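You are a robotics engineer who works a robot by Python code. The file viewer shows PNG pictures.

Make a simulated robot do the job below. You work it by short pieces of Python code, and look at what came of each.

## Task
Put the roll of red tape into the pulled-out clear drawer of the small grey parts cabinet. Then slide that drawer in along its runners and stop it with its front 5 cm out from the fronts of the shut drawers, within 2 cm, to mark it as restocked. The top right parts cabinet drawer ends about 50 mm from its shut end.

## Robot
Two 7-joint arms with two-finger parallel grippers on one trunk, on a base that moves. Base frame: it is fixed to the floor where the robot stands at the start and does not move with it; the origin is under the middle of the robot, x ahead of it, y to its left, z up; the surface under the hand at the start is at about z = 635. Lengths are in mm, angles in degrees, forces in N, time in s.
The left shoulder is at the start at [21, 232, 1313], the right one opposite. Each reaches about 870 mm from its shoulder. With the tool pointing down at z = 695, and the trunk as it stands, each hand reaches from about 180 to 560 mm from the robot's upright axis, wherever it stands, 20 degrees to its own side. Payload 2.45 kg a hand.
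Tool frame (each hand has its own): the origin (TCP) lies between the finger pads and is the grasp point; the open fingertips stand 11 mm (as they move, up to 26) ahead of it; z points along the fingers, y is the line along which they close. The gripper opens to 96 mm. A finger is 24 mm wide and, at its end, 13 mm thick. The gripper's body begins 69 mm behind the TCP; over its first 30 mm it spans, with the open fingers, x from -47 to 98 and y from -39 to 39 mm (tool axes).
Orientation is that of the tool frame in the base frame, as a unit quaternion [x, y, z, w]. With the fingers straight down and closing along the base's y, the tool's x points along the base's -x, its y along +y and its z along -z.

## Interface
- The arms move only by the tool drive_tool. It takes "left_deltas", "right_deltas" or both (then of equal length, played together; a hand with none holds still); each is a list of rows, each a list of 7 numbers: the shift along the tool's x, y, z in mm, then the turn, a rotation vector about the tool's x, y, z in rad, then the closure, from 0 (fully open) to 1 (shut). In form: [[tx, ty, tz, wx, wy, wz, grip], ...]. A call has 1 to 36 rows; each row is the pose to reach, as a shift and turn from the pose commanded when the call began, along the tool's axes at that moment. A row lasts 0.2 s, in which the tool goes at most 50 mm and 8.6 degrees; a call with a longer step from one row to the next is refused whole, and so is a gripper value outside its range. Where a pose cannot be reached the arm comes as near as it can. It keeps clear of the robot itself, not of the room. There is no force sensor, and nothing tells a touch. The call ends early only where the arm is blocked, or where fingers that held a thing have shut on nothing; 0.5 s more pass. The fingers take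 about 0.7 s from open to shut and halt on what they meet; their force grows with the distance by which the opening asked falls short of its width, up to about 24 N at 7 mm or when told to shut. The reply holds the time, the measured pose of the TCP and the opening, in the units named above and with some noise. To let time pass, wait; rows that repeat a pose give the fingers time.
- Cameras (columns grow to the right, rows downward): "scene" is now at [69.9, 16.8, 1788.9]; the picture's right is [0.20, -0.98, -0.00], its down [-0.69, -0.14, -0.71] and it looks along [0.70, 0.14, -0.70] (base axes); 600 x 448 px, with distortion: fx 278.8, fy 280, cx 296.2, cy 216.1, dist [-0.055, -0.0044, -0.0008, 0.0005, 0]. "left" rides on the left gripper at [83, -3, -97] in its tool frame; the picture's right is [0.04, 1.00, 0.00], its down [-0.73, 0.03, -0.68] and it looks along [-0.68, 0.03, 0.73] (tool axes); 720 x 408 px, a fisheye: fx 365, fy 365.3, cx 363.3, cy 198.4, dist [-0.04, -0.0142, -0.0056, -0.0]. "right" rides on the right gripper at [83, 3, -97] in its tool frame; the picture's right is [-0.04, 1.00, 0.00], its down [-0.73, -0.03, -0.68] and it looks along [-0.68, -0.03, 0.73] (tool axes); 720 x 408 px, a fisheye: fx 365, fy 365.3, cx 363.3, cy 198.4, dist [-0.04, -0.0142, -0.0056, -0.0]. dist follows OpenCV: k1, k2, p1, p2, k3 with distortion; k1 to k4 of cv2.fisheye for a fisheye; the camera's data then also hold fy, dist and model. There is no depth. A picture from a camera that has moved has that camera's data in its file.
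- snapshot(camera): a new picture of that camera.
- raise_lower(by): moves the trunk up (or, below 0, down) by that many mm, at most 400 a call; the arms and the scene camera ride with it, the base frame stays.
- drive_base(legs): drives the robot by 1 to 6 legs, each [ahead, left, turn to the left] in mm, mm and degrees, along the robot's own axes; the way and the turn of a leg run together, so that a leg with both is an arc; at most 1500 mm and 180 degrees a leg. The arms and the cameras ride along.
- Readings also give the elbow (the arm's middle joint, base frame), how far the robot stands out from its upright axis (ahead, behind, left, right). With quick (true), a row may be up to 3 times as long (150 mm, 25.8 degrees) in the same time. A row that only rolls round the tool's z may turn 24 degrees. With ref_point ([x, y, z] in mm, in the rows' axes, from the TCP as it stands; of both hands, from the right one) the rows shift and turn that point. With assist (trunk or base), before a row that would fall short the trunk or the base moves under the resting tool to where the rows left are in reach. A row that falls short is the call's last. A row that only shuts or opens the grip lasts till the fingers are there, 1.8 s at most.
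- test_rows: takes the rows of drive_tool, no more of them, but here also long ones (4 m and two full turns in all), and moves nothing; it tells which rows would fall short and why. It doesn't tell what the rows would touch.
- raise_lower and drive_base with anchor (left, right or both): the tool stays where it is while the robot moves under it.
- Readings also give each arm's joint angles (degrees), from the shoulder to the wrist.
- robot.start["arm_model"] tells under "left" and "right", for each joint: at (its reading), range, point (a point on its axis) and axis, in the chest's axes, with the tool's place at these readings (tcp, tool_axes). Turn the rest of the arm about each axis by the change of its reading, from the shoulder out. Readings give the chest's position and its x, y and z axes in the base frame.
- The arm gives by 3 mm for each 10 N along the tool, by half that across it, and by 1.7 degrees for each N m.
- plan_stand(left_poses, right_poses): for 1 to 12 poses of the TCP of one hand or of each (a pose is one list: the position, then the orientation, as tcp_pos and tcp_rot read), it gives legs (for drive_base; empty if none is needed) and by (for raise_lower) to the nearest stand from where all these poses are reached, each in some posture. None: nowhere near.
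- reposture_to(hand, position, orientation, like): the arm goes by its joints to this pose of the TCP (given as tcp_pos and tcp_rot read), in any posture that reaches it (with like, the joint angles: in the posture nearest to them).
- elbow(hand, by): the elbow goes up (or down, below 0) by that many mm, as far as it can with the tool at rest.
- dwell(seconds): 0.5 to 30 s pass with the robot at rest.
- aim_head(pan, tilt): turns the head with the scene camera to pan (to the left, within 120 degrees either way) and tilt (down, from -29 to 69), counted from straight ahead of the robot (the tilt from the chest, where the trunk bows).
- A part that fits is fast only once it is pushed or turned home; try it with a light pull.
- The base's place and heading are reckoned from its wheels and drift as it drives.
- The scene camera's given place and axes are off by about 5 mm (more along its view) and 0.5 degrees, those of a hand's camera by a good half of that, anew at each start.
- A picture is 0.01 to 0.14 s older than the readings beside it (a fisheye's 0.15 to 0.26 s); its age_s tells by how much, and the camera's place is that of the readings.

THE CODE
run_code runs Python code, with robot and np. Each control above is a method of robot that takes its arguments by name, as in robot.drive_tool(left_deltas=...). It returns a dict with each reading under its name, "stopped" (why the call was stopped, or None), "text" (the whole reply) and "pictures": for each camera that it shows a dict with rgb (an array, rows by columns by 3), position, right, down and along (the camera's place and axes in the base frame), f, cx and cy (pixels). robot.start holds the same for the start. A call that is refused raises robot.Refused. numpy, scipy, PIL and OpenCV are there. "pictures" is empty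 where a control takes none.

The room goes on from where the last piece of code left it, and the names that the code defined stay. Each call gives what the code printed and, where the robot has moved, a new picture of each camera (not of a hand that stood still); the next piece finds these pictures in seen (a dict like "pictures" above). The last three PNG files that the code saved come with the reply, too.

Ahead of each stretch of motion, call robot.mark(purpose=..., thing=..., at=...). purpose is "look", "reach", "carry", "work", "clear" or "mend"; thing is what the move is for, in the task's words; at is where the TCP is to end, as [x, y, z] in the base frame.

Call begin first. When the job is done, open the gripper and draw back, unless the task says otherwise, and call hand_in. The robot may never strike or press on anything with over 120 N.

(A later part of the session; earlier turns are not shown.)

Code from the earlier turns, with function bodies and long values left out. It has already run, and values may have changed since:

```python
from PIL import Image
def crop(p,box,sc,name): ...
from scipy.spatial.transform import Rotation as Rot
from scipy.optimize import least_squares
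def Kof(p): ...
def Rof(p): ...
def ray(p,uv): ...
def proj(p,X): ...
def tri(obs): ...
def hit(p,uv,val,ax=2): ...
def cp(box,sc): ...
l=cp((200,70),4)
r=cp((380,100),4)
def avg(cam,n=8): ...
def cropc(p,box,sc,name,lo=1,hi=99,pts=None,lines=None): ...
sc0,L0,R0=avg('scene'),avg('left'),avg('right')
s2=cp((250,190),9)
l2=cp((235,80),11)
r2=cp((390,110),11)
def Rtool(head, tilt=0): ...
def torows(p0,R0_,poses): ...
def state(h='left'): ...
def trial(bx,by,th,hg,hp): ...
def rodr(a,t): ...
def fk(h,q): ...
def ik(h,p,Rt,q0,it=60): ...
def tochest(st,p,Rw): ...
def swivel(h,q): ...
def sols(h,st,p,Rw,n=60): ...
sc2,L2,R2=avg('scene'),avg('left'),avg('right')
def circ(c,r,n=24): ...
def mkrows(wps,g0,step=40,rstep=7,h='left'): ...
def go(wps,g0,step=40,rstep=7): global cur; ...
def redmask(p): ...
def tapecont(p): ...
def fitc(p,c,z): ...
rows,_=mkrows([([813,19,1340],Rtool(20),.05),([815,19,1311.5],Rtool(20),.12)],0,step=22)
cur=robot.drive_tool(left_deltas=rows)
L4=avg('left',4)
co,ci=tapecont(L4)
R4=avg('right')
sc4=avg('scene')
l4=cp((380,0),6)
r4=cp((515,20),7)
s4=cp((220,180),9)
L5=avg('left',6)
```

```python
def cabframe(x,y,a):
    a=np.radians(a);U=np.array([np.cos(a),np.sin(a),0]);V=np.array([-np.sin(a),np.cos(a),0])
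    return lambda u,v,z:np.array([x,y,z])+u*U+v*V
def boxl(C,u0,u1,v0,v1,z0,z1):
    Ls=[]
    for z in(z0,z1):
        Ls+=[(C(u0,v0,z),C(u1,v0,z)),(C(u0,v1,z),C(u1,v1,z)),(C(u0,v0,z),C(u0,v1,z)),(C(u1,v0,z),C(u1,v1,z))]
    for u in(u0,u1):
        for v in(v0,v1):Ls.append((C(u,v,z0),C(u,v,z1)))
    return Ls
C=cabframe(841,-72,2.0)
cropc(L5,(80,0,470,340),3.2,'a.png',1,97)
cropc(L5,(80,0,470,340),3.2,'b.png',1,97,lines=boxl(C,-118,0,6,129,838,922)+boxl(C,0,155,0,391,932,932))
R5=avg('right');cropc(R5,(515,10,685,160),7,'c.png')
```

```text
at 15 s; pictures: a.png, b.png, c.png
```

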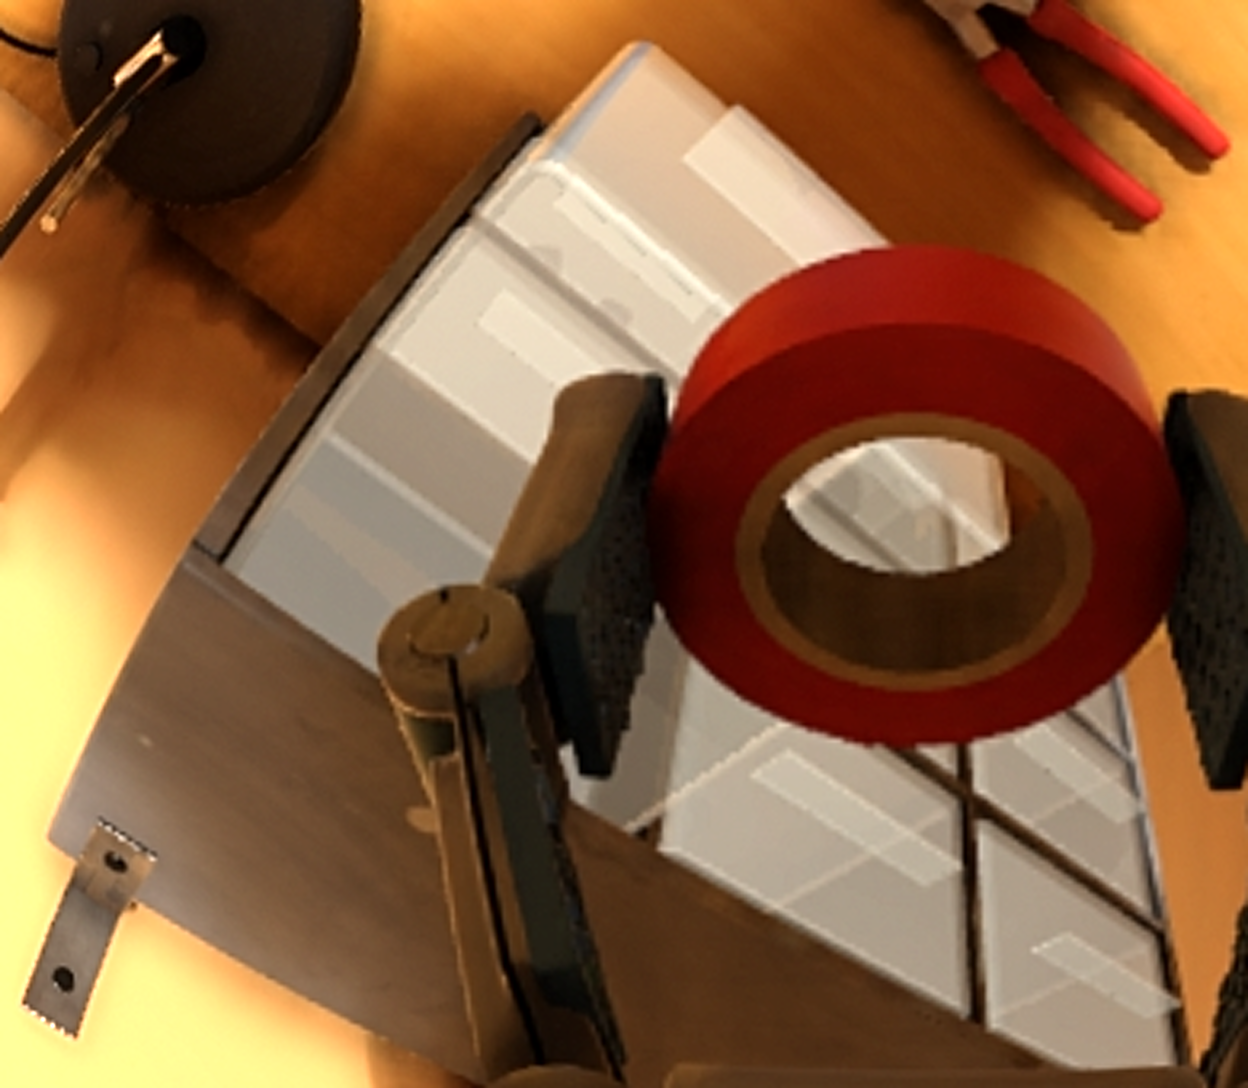

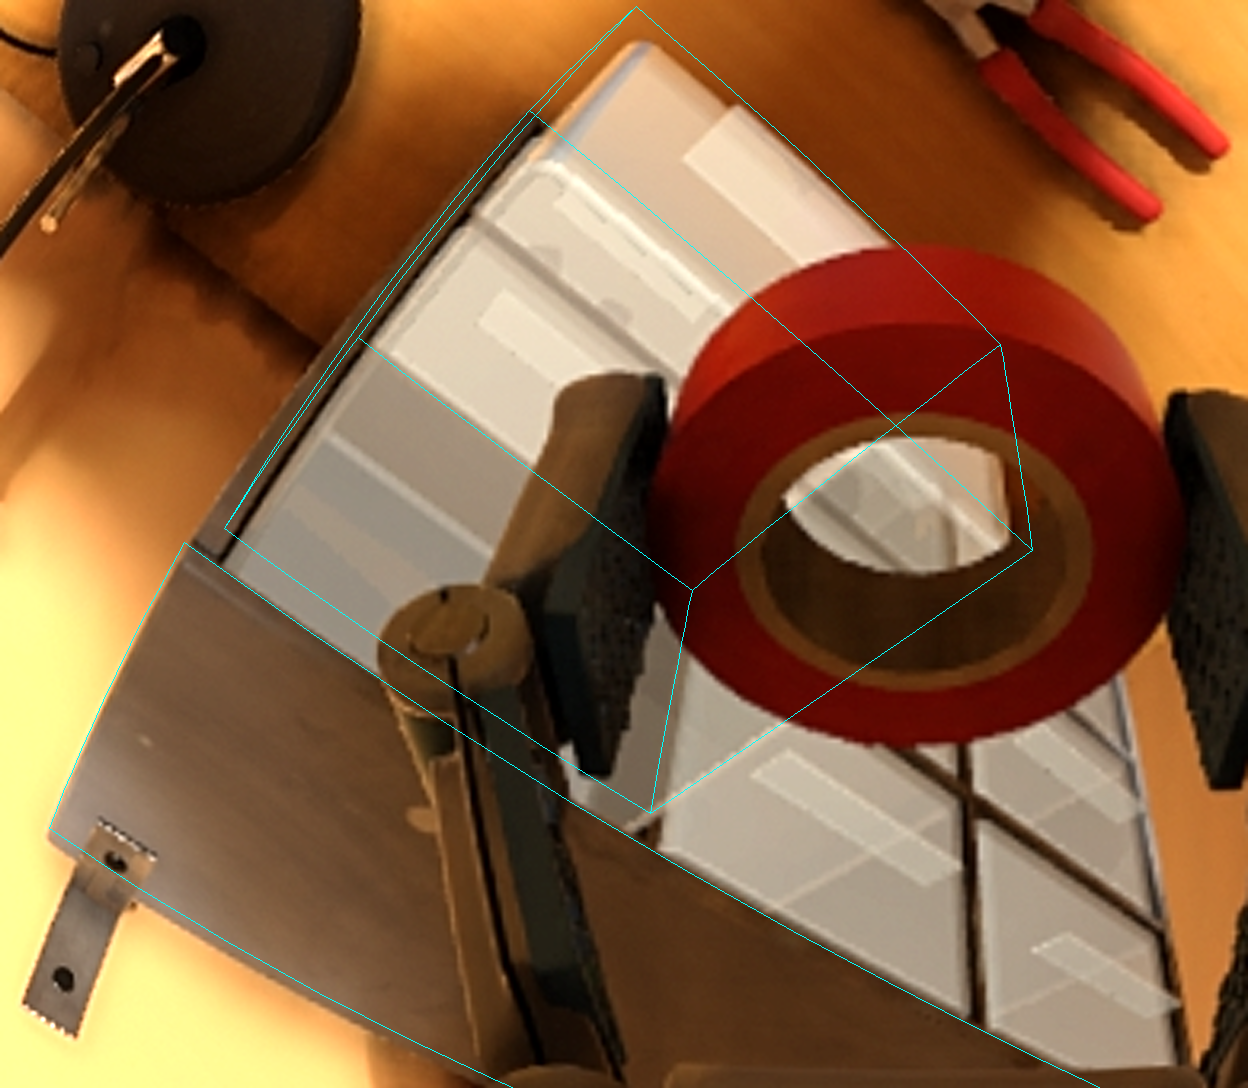

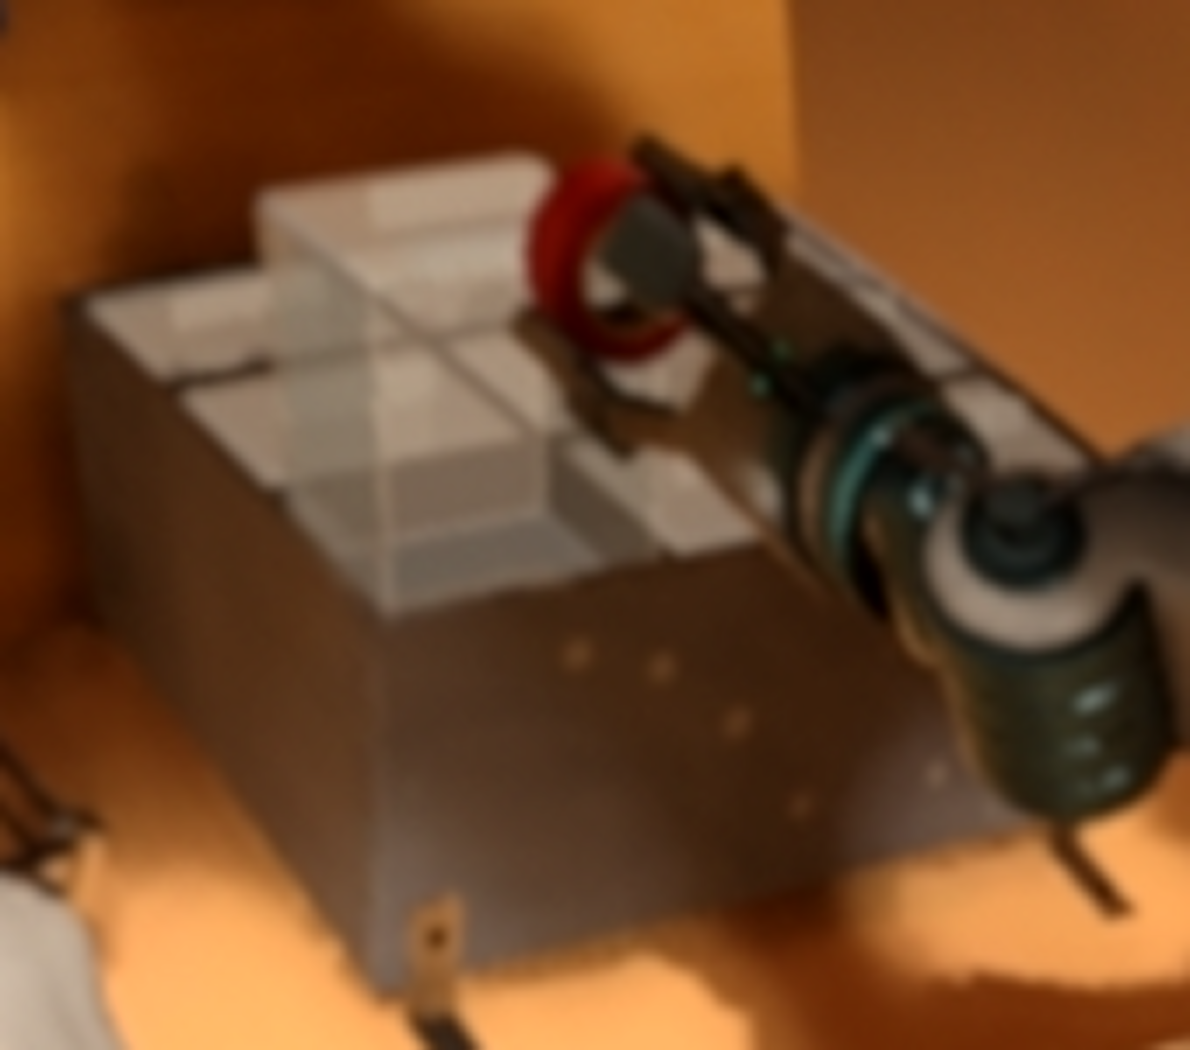

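```python
tgt=C(-54,67,962);print(tgt)
robot.mark(purpose='carry',thing='roll of red tape',at=tgt.round().tolist())
go([([730,-6,974],Rtool(47),1),(tgt,Rtool(47),1)],1,step=30)
L6=avg('left',8)
cropc(L6,(150,0,560,340),3.2,'a.png',1,97)
cropc(L6,(150,0,560,340),3.2,'b.png',1,97,lines=boxl(C,-110,0,8,127,838,922)+boxl(C,0,155,0,391,932,932))
```

```text
[784.69462906  -6.92538741 962.        ]
5 rows None {'time': 16.0, 'left_tcp_pos': [783.9, -8.5, 962.5], 'left_tcp_rot': [-0.398, 0.917, -0.001, 0.001], 'left_finger_gap': 61.2, 'left_joint angles': [94.2, 49.2, -120.2, 85.1, -84.9, 62.9, -83.7], 'left_elbow': [567.9, 188.1, 1313.2], 'chest position': [195.0, -201.0, 1310.3]}
at 16 s; pictures: scene, left, a.png, b.png
```

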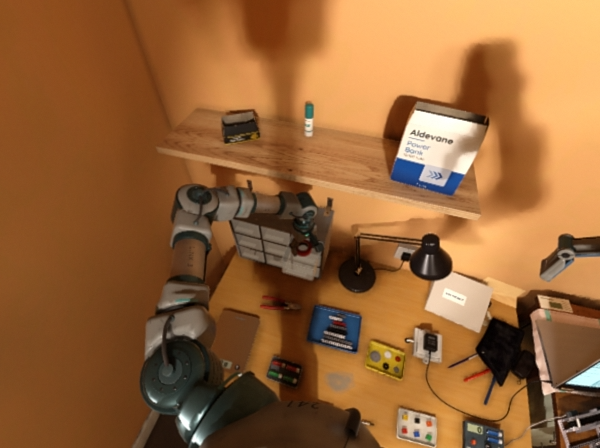

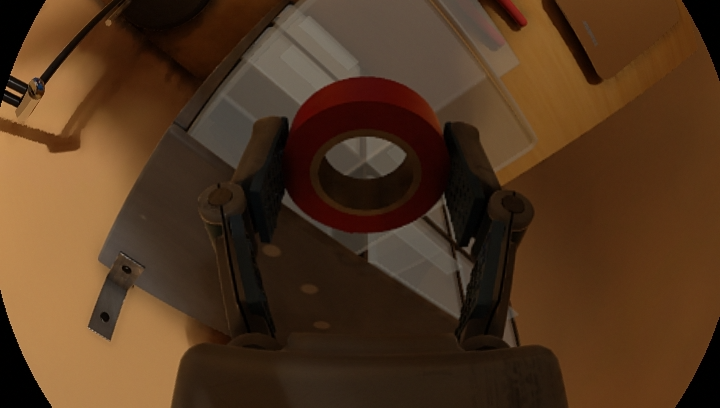

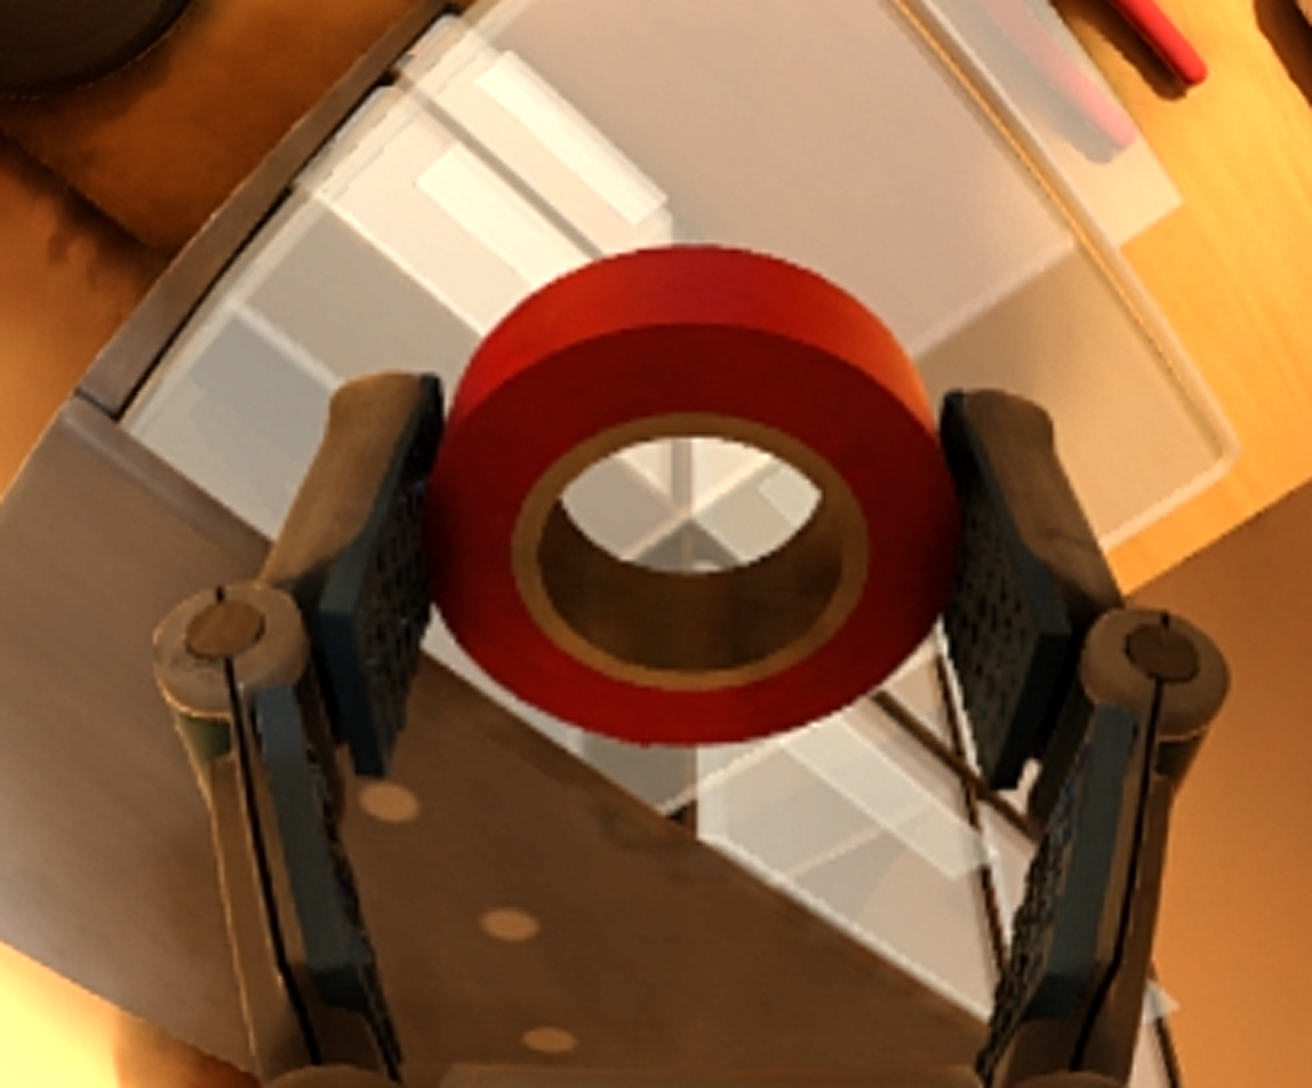

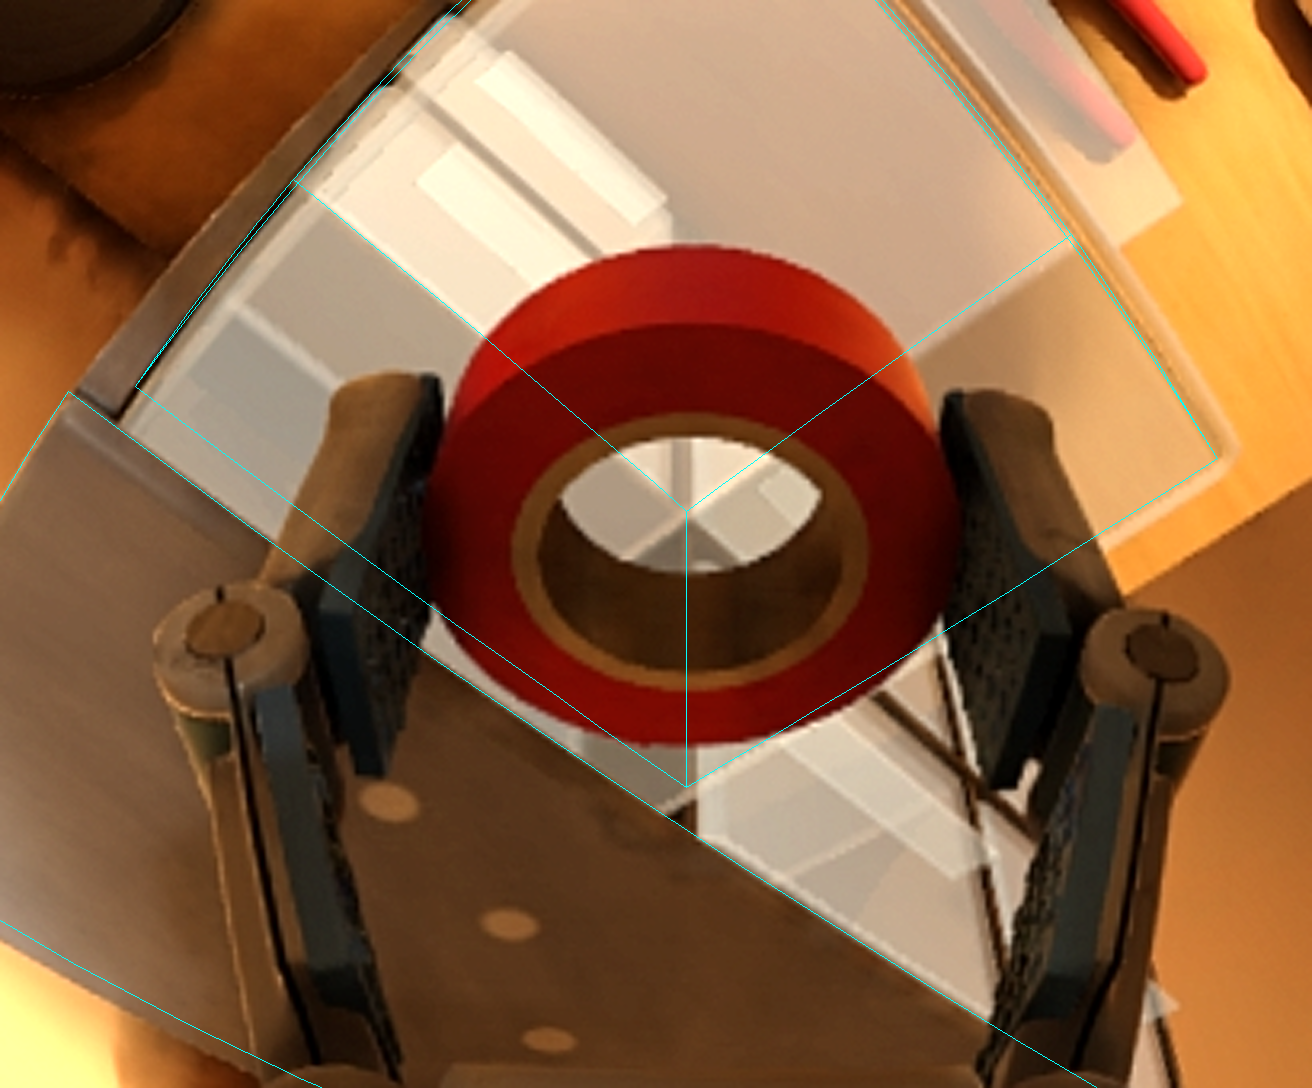

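```python
l5=cp((80,0),3.2);l6=cp((150,0),3.2)
PIC={'sc0':(sc0,'s',0),'L0':(L0,'l',0),'R0':(R0,'r',0),'L2':(L2,'l',1),'R4':(R4,'r',1),'sc4':(sc4,'s',1),'L5':(L5,'l',1),'L6':(L6,'l',1)}
OB={'d1':dict(sc0=s2(782,374),L0=l2(490,872),R0=r2(595,890),L2=l4(356,397),R4=r4(576,583),sc4=s4(763,454),L6=l6(389,802)),
'd2':dict(sc0=s2(699,342),L0=l2(664,913),R0=r2(758,925),L2=l4(466,409),R4=r4(660,598),sc4=s4(682,407),L6=l6(510,924)),
'd3':dict(sc0=s2(623,283),L0=l(446,410),R0=r(368,408),L2=l4(576,467),R4=r4(736,652),sc4=s4(619,332),L6=l6(549,1040)),
'd5':dict(sc0=s2(232,228),L0=l(742,415),L2=l4(1027,414),R4=r4(1063,588),sc4=s4(225,231)),
'bh':dict(L5=l5(115,860),R4=r4(435,865),sc4=s4(963,298),L0=l(254,483),R0=r(154,490),sc0=s2(925,226),L6=(126.5,269)),
'TFR':dict(L5=l5(190,547),L6=l6(74,394),R4=r4(372,556),sc4=s4(943,562),L2=l4(112,364)),
'TFL':dict(L2=l4(1108,229),R4=r4(1131,410),sc4=s4(73,342),L0=l(812,317)),
'BFR':dict(L5=l5(530,111),R4=r4(62,232),L2=l4(60,160)),
'X':dict(L2=l4(715,183),R4=r4(786,335),sc4=s4(378,541),L5=l5(969,802),L0=l(604,235)),
'X2':dict(L6=l6(686,517),L0=l2(755,535)),
'dbFR':dict(L0=l2(195,155),R4=r4(256,124),sc4=s4(840,912),L5=l5(641,35)),
'dbFL':dict(L0=l2(675,118),R4=r4(535,85),sc4=s4(560,830),L6=l6(1083,236)),
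'dtFR':dict(L0=l2(98,325),R4=r4(370,222),L5=l5(541,155)),
'dtFL':dict(L6=l6(1246,457),R4=r4(660,175),L0=l2(697,298))}
M0=dict(x=841,y=-72,a=2,H=932,W=391,zc=835,zb=838,zt=922,uf=-112,v0=8,v1=128,d1u=26,d1v=85,d2u=40,d2v=125,d3u=70,d3v=165,d5u=75,d5v=350,bhu=138,bhv=20,zd=635)
def pts3(m):
    Cc=cabframe(m['x'],m['y'],m['a']);H=m['H']
    P={k:Cc(m[k+'u'],m[k+'v'],H+(3 if k=='bh' else 0)) for k in('d1','d2','d3','d5','bh')}
    P.update(TFR=Cc(0,0,H),TFL=Cc(0,m['W'],H),BFR=Cc(0,0,m['zd']),X=Cc(0,m['W']*2/3-1,m['zc']),X2=Cc(0,m['W']/3+1,m['zc']),
      dbFR=Cc(m['uf'],m['v0'],m['zb']),dbFL=Cc(m['uf'],m['v1'],m['zb']),dtFR=Cc(m['uf'],m['v0'],m['zt']),dtFL=Cc(m['uf'],m['v1'],m['zt']))
    return P
def corr(p,mount,odo=None,own=np.zeros(6)):
    Rm=Rof(p);pos=p['position']+Rm@(mount[:3]+own[:3]);Rm=Rm@Rot.from_rotvec(np.radians(mount[3:]+own[3:])).as_matrix()
    if odo is not None:
        Z=Rot.from_euler('z',odo[2],degrees=True).as_matrix();pos=Z@pos+[odo[0],odo[1],0];Rm=Z@Rm
    q=dict(p);q.update(position=pos,right=Rm[:,0],down=Rm[:,1],along=Rm[:,2]);return q
def unpack(v):
    n=len(M0);m=dict(zip(M0,v[:n]));mo=dict(zip('slr',v[n:n+18].reshape(3,6)));odo=v[n+18:n+21];own=dict(zip(PIC,v[n+21:].reshape(-1,6)))
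    return m,mo,odo,own,{k:corr(p,mo[c],None if e else odo,own[k]) for k,(p,c,e) in PIC.items()}
def res(v):
    m,mo,odo,own,cams=unpack(v);P=pts3(m);out=[]
    for k,ob in OB.items():
        for c,uv in ob.items():
            e=(proj(cams[c],P[k])[0]-uv)/(.4 if k in('d1','d2','d3','d5') else .9);out+=list(e/(1+e**2/4)**.25)
    for c in'slr':out+=list(mo[c]/(np.array([5,5,8,.5,.5,.5])*(1 if c=='s' else .55)))
    out+=list(odo/[6,6,.6])+[(m['zd']-635)/3]
    for o_ in own.values():out+=list(o_/[1,1,1,.15,.15,.15])
    return np.array(out)
def solve():
    r_=least_squares(res,np.r_[list(M0.values()),np.zeros(21+6*len(PIC))]);sd=np.sqrt(np.diag(np.linalg.inv(r_.jac.T@r_.jac)))
    m,mo,odo,own,cams=unpack(r_.x);print(r_.cost,len(r_.fun),{k:(round(float(m[k]),1),round(float(e),1)) for k,e in zip(m,sd)},{k:v.round(2) for k,v in mo.items()},odo);return m,mo,cams
m,mo,cams=solve()
L4c=corr(L4,mo['l'])
for z in(1303,1305,1308):
    a_,b_,c_,d_=[hit(L4c,u,z) for u in[(282,165),(449,168),(366,101),(364,232)]];print(z,(c_+d_)/2,np.linalg.norm(a_-b_),np.linalg.norm(c_-d_),'bottom',hit(L4c,(367,76),c_[0],0))
```

```text
38.58981347295554 202 {'x': (840.4, 2.1), 'y': (-69.4, 2.0), 'a': (0.9, 0.3), 'H': (929.3, 2.4), 'W': (395.7, 1.8), 'zc': (829.7, 2.8), 'zb': (833.7, 3.1), 'zt': (920.1, 2.8), 'uf': (-115.1, 0.9), 'v0': (9.1, 0.8), 'v1': (127.3, 1.4), 'd1u': (31.6, 0.6), 'd1v': (85.4, 0.7), 'd2u': (44.1, 0.7), 'd2v': (125.4, 0.8), 'd3u': (75.2, 0.8), 'd3v': (165.1, 1.0), 'd5u': (76.8, 1.3), 'd5v': (358.1, 1.4), 'bhu': (137.8, 1.4), 'bhv': (25.8, 0.8), 'zd': (637.0, 2.7)} {'s': array([-1.24, -0.47,  2.22, -0.  , -0.34,  0.03]), 'l': array([ 0.86, -0.53,  2.24,  0.11,  0.11,  0.18]), 'r': array([ 1.67,  0.36,  3.04, -0.04, -0.01,  0.1 ])} [ 2.66502736 -1.4882236  -0.115528  ]
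1303 [ 817.05   20.05 1303.  ] 61.41416774653875 61.781065060421284 bottom [ 788.4    9.1 1282. ]
1305 [ 815.55   19.45 1305.  ] 60.24392085513693 60.704036109636135 bottom [ 787.4    8.7 1284.5]
1308 [ 813.3   18.5 1308. ] 58.441936997330956 58.8656096545343 bottom [ 786.    8. 1288.]
at 16 s; pictures: none, as the robot has not moved
```

```python
robot.mark(purpose='carry',thing='roll of red tape',at=[784.5,-4,867])
go([([784.5,-4,935],Rtool(46.5),1),([784.5,-4,867],Rtool(46.5),1)],1,step=18)
L7=avg('left',6)
cropc(L7,(120,0,620,340),2.6,'a.png',1,97)
R7=avg('right');cropc(R7,(515,10,685,160),7,'c.png')
```

```text
7 rows None {'time': 17.8, 'left_tcp_pos': [785.3, -3.7, 867.2], 'left_tcp_rot': [-0.395, 0.919, -0.001, 0.0], 'left_finger_gap': 61.2, 'left_joint angles': [82.6, 43.5, -121.1, 74.1, -85.1, 53.4, -87.7], 'left_elbow': [580.1, 157.6, 1260.5], 'chest position': [194.9, -200.9, 1312.8]}
at 18 s; pictures: scene, left, a.png, c.png
```

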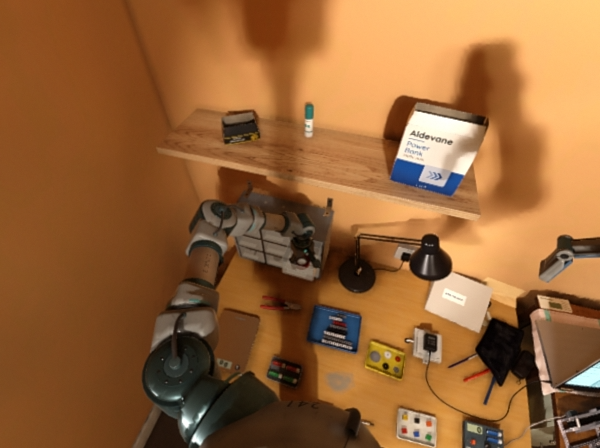

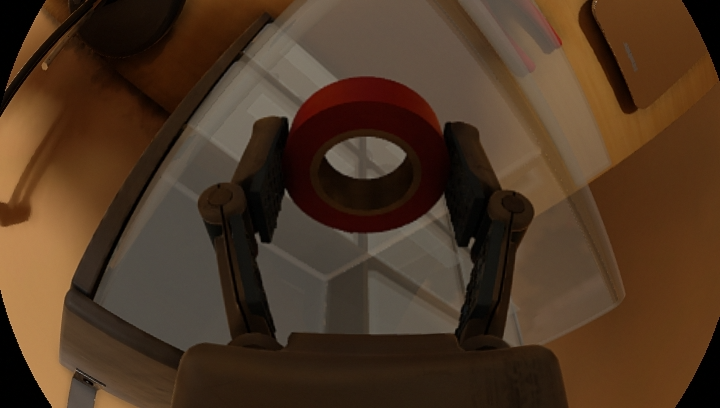

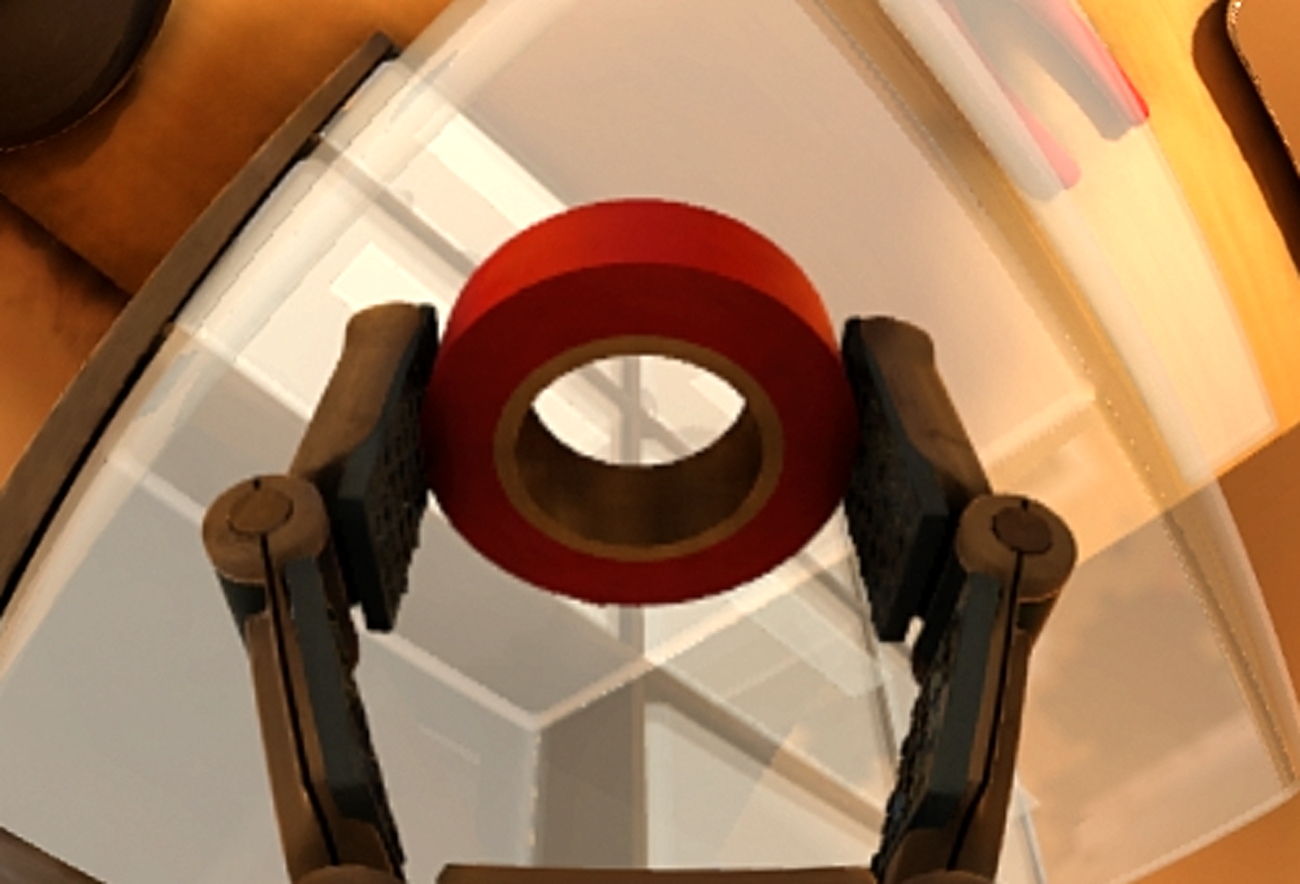

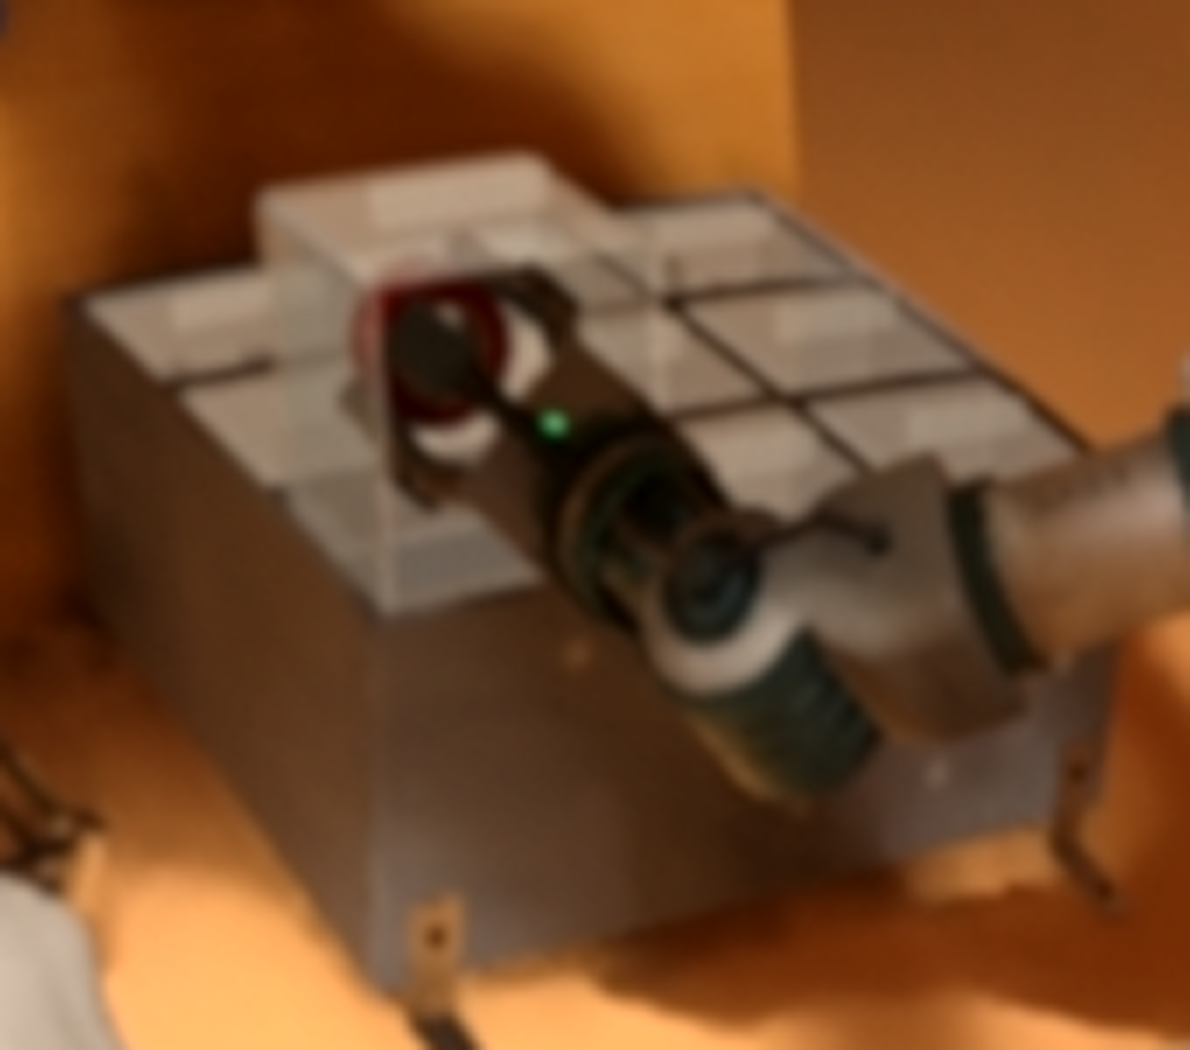

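```python
l7=cp((120,0),2.6)
cL=lambda p:corr(p,mo['l'])
print('floor corner',tri([(cL(L7),l7(1092,395)),(cL(L6),l6(1075,236))]))
print('tab corner',tri([(cL(L7),l7(1278,428)),(cL(L6),l6(1182,200))]))
print('top FL',tri([(cL(L7),(625,298)),(cL(L6),l6(1246,457))]))
print('X2',tri([(cL(L7),l7(636,668)),(cL(L6),l6(686,517))]))
for z in(832,836,840):print(z,hit(cL(L7),l7(1092,395),z),hit(cL(L7),l7(535,714),z),hit(cL(L7),l7(132,455),z))
Rp=Rtool(1.5,25)
W=[([785,-4,955],Rtool(46.5),.25),([700,-3,962],Rtool(15,15),.8),([680,-3,915],Rp,1),([768,-2,915],Rp,1),([660,-3,960],Rp,0)]
print(robot.test_rows(left_deltas=torows(*state(),W))['text'])
```

```text
floor corner (array([726.3,  53.3, 836.5]), [[1.4, -0.9], [-0.9, 0.6]])
tab corner (array([706.8,  33.9, 881.6]), [[0.7, -0.6], [-0.4, 0.4]])
top FL (array([722.3,  58.6, 916.9]), [[0.9, -0.6], [-0.6, 0.4]])
X2 (array([839.6,  60. , 831.4]), [[0.8, 0.0], [-0.6, -0.0]])
832 [727.   57.6 832. ] [869.1  56.7 832. ] [872.6 -53.  832. ]
836 [727.1  53.8 836. ] [864.9  52.9 836. ] [868.2 -53.4 836. ]
840 [727.2  50.  840. ] [860.7  49.2 840. ] [863.9 -53.8 840. ]
every row is in reach
at 18 s; pictures: scene
```

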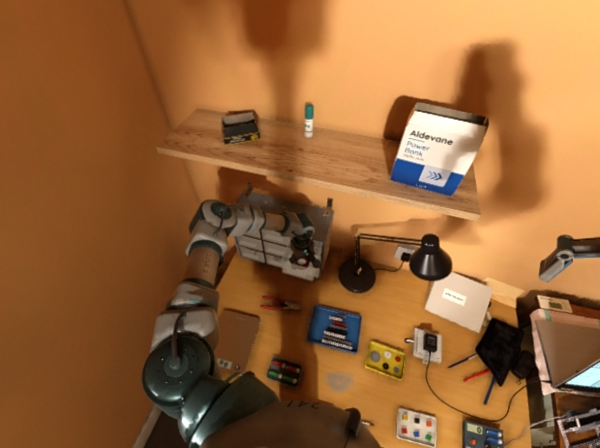

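```python
robot.mark(purpose='clear',thing='roll of red tape',at=[785,-4,955])
rows=[[0,0,0,0,0,0,.25]]+[[0,0,-d,0,0,0,.25] for d in(10,35,65,88)]
cur=robot.drive_tool(left_deltas=rows);print(cur['stopped'],cur['left_tcp_pos'],cur['left_finger_gap'])
L8=robot.snapshot(camera='left')['pictures']['left'];Image.fromarray(L8['rgb']).save('a.png')
if cur['stopped'] is None and cur['left_finger_gap']>66:
    robot.mark(purpose='reach',thing='pulled-out clear drawer',at=[675,-4,888])
    go([([765,-4,964],Rtool(40),.35),([700,-4,960],Rtool(14),.9),([675,-4,925],Rtool(3),1),([675,-4,888],Rtool(1.3),1)],.25,step=32)
    L9=avg('left',8);cropc(L9,(60,0,660,350),2.2,'b.png',1,97)
    R9=avg('right');cropc(R9,(515,10,685,160),7,'c.png')
```

```text
None [784.4, -4.8, 954.5] 72.4
9 rows None {'time': 21.8, 'left_tcp_pos': [673.4, -1.4, 889.8], 'left_tcp_rot': [-0.012, 1.0, 0.003, -0.001], 'left_finger_gap': 0.1, 'left_joint angles': [86.0, 56.4, -122.4, 104.1, -103.1, 56.3, -110.8], 'left_elbow': [544.0, 228.5, 1283.3], 'chest position': [194.3, -201.3, 1311.6]}
at 22 s; pictures: scene, left, a.png, b.png, c.png
```

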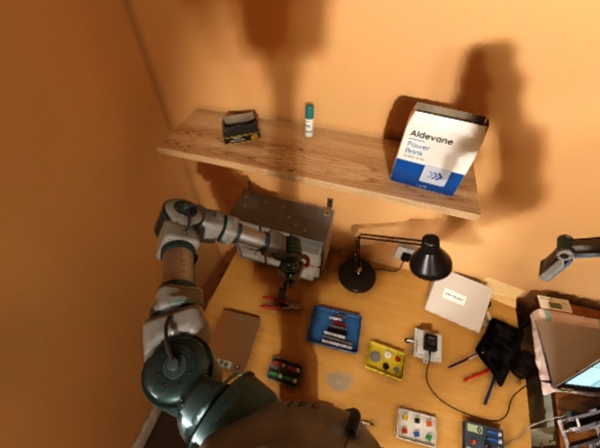

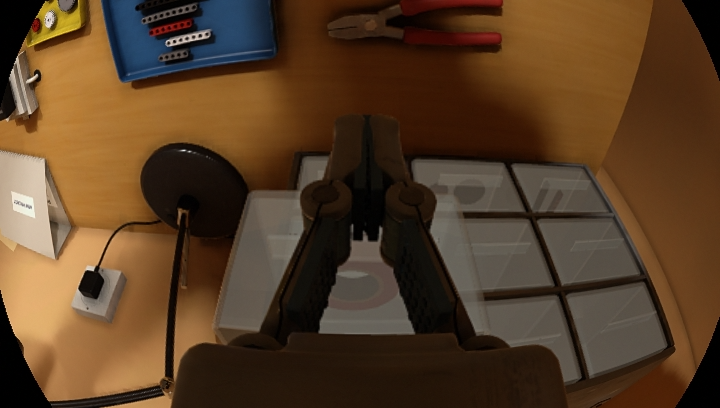

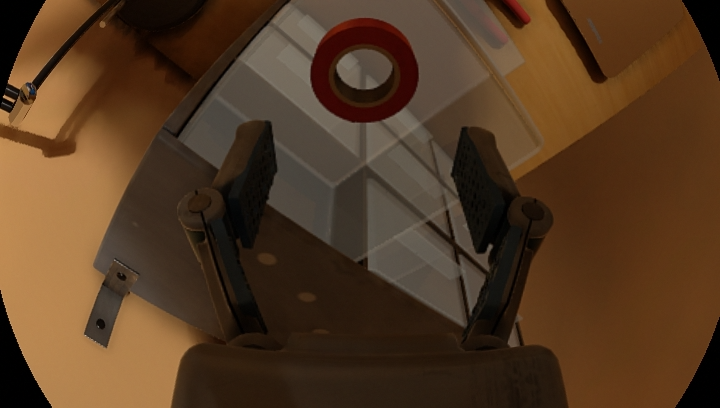

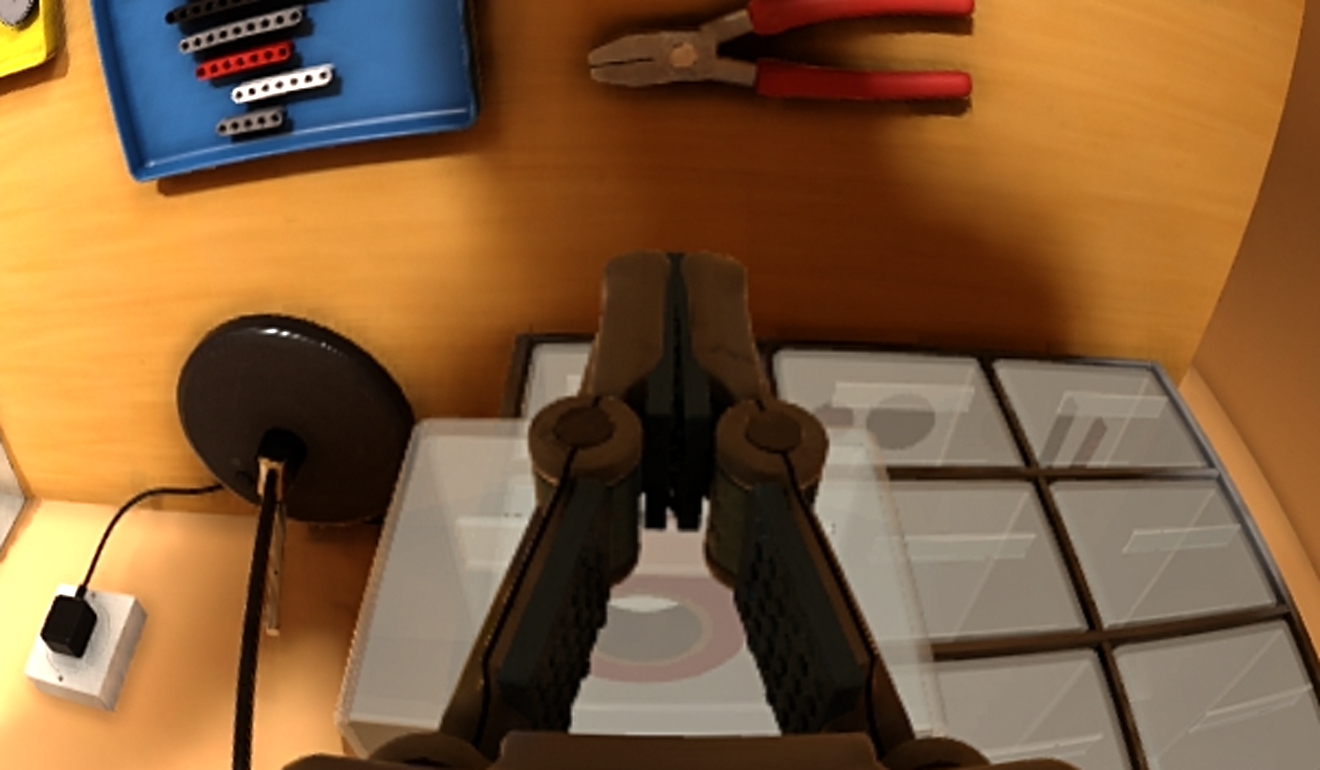

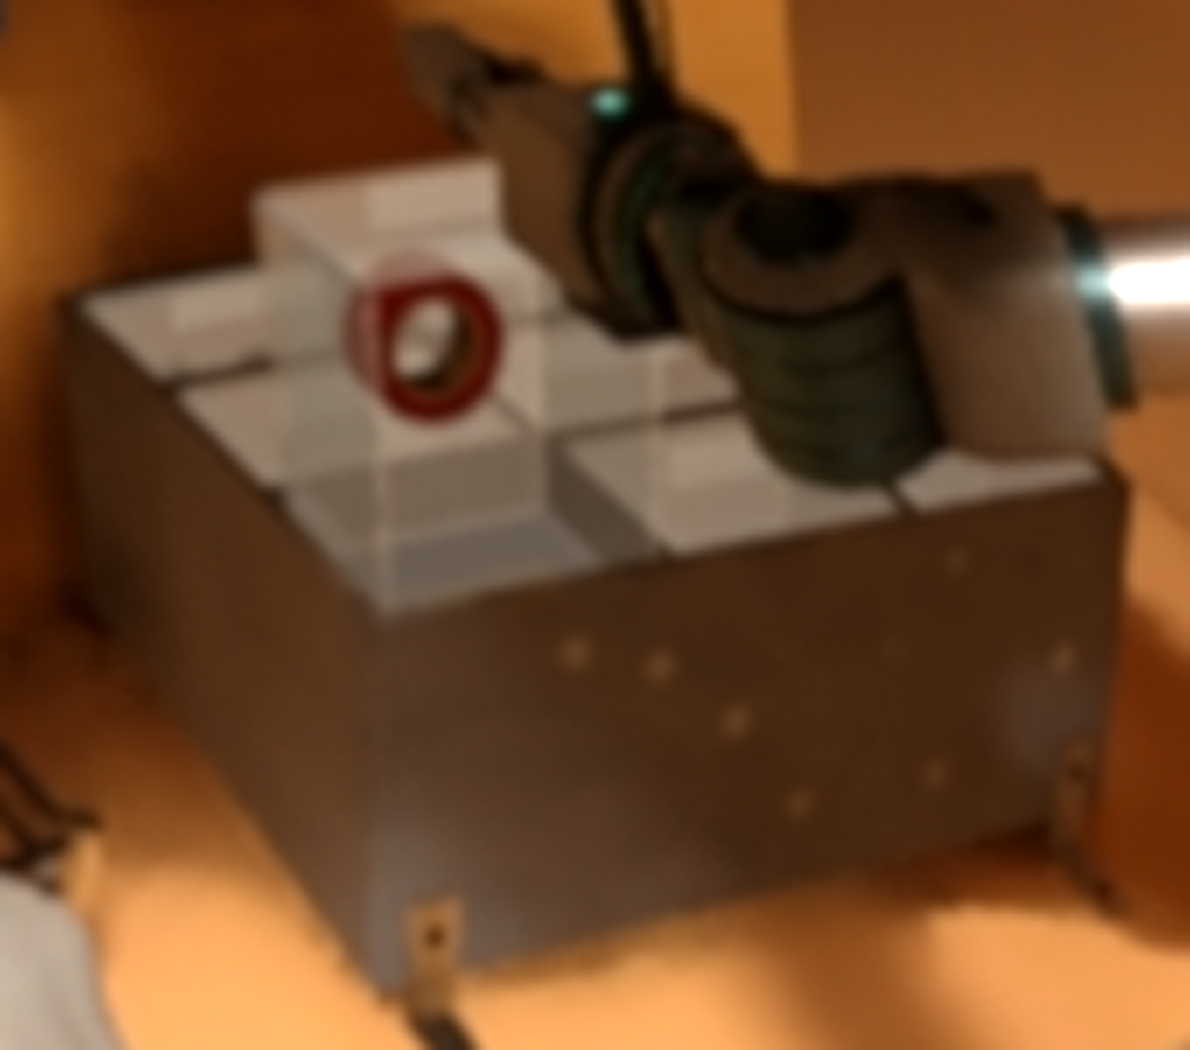

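```python
l9=cp((60,0),2.2)
print('shut tab (top middle) at z 881.6',hit(cL(L5),l5(925,885),881.6),hit(cL(L5),l5(752,773),881.6),hit(cL(L6),l6(950,878),881.6),'root',hit(cL(L5),l5(785,752),881.6))
print('shut tab (below)',tri([(cL(L5),l5(478,321)),(cL(L6),l6(415,181)),(cL(L7),l7(329,286))]))
print('open tab',hit(cL(L5),l5(738,103),881.6),hit(cL(L8),(525,63),881.6))
print('front bottom R',tri([(cL(L9),l9(417,418)),(cL(L5),l5(641,35))]),'top R',tri([(cL(L9),l9(336,720)),(cL(L5),l5(541,155))]))
print('cross',tri([(cL(L9),l9(1099,638)),(cL(L5),l5(969,802))]))
C=cabframe(m['x'],m['y'],m['a'])
cropc(cL(L9),(160,100,700,400),2.4,'b.png',1,97,lines=boxl(C,-116,0,9,127,834,919)+boxl(C,0,0,0,395,637,929))
```

```text
shut tab (top middle) at z 881.6 [838.  165.6 881.6] [839.6  92.4 881.6] [838.6 166.5 881.6] root [826.3  92.3 881.6]
shut tab (below) (array([844.9, -37.2, 781.7]), [[-0.4, -0.5], [-0.1, 0.2], [0.7, 0.6]])
open tab [709.  -40.5 881.6] [707.   34.  881.6]
front bottom R (array([725.9, -62.4, 836.9]), [[-0.5, -0.3], [0.1, 0.4]]) top R (array([725.6, -61.6, 922.6]), [[-0.6, -0.4], [0.1, 0.5]])
cross (array([837.9, 190.4, 831.7]), [[0.8, 0.2], [-0.6, -0.5]])
at 22 s; pictures: b.png
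```

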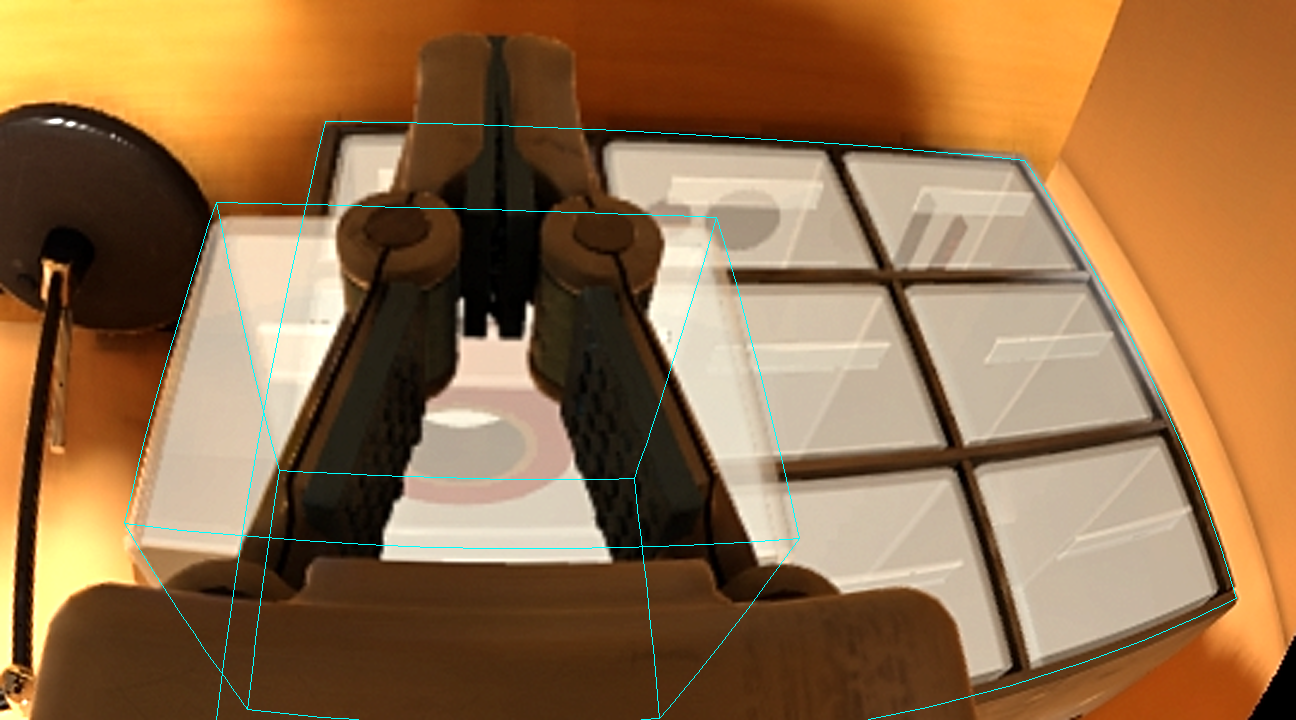

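```python
robot.mark(purpose='work',thing='pulled-out clear drawer',at=[762,0,889])
go([([762,0,889],Rtool(1.3),1)],1,step=10)
L10=avg('left',8);R10=avg('right')
cropc(cL(L10),(160,20,700,380),2.4,'b.png',1,97,lines=boxl(C,-50,0,9,127,837,922)+boxl(C,0,0,0,395,637,929))
cropc(R10,(515,10,685,160),7,'c.png')
```

```text
11 rows None {'time': 24.4, 'left_tcp_pos': [763.7, -1.3, 888.9], 'left_tcp_rot': [-0.013, 1.0, -0.003, 0.0], 'left_finger_gap': 0.1, 'left_joint angles': [83.3, 48.9, -117.1, 82.9, -90.8, 57.0, -128.0], 'left_elbow': [567.0, 185.1, 1269.6], 'chest position': [194.6, -201.5, 1311.6]}
at 24 s; pictures: scene, left, b.png, c.png
```

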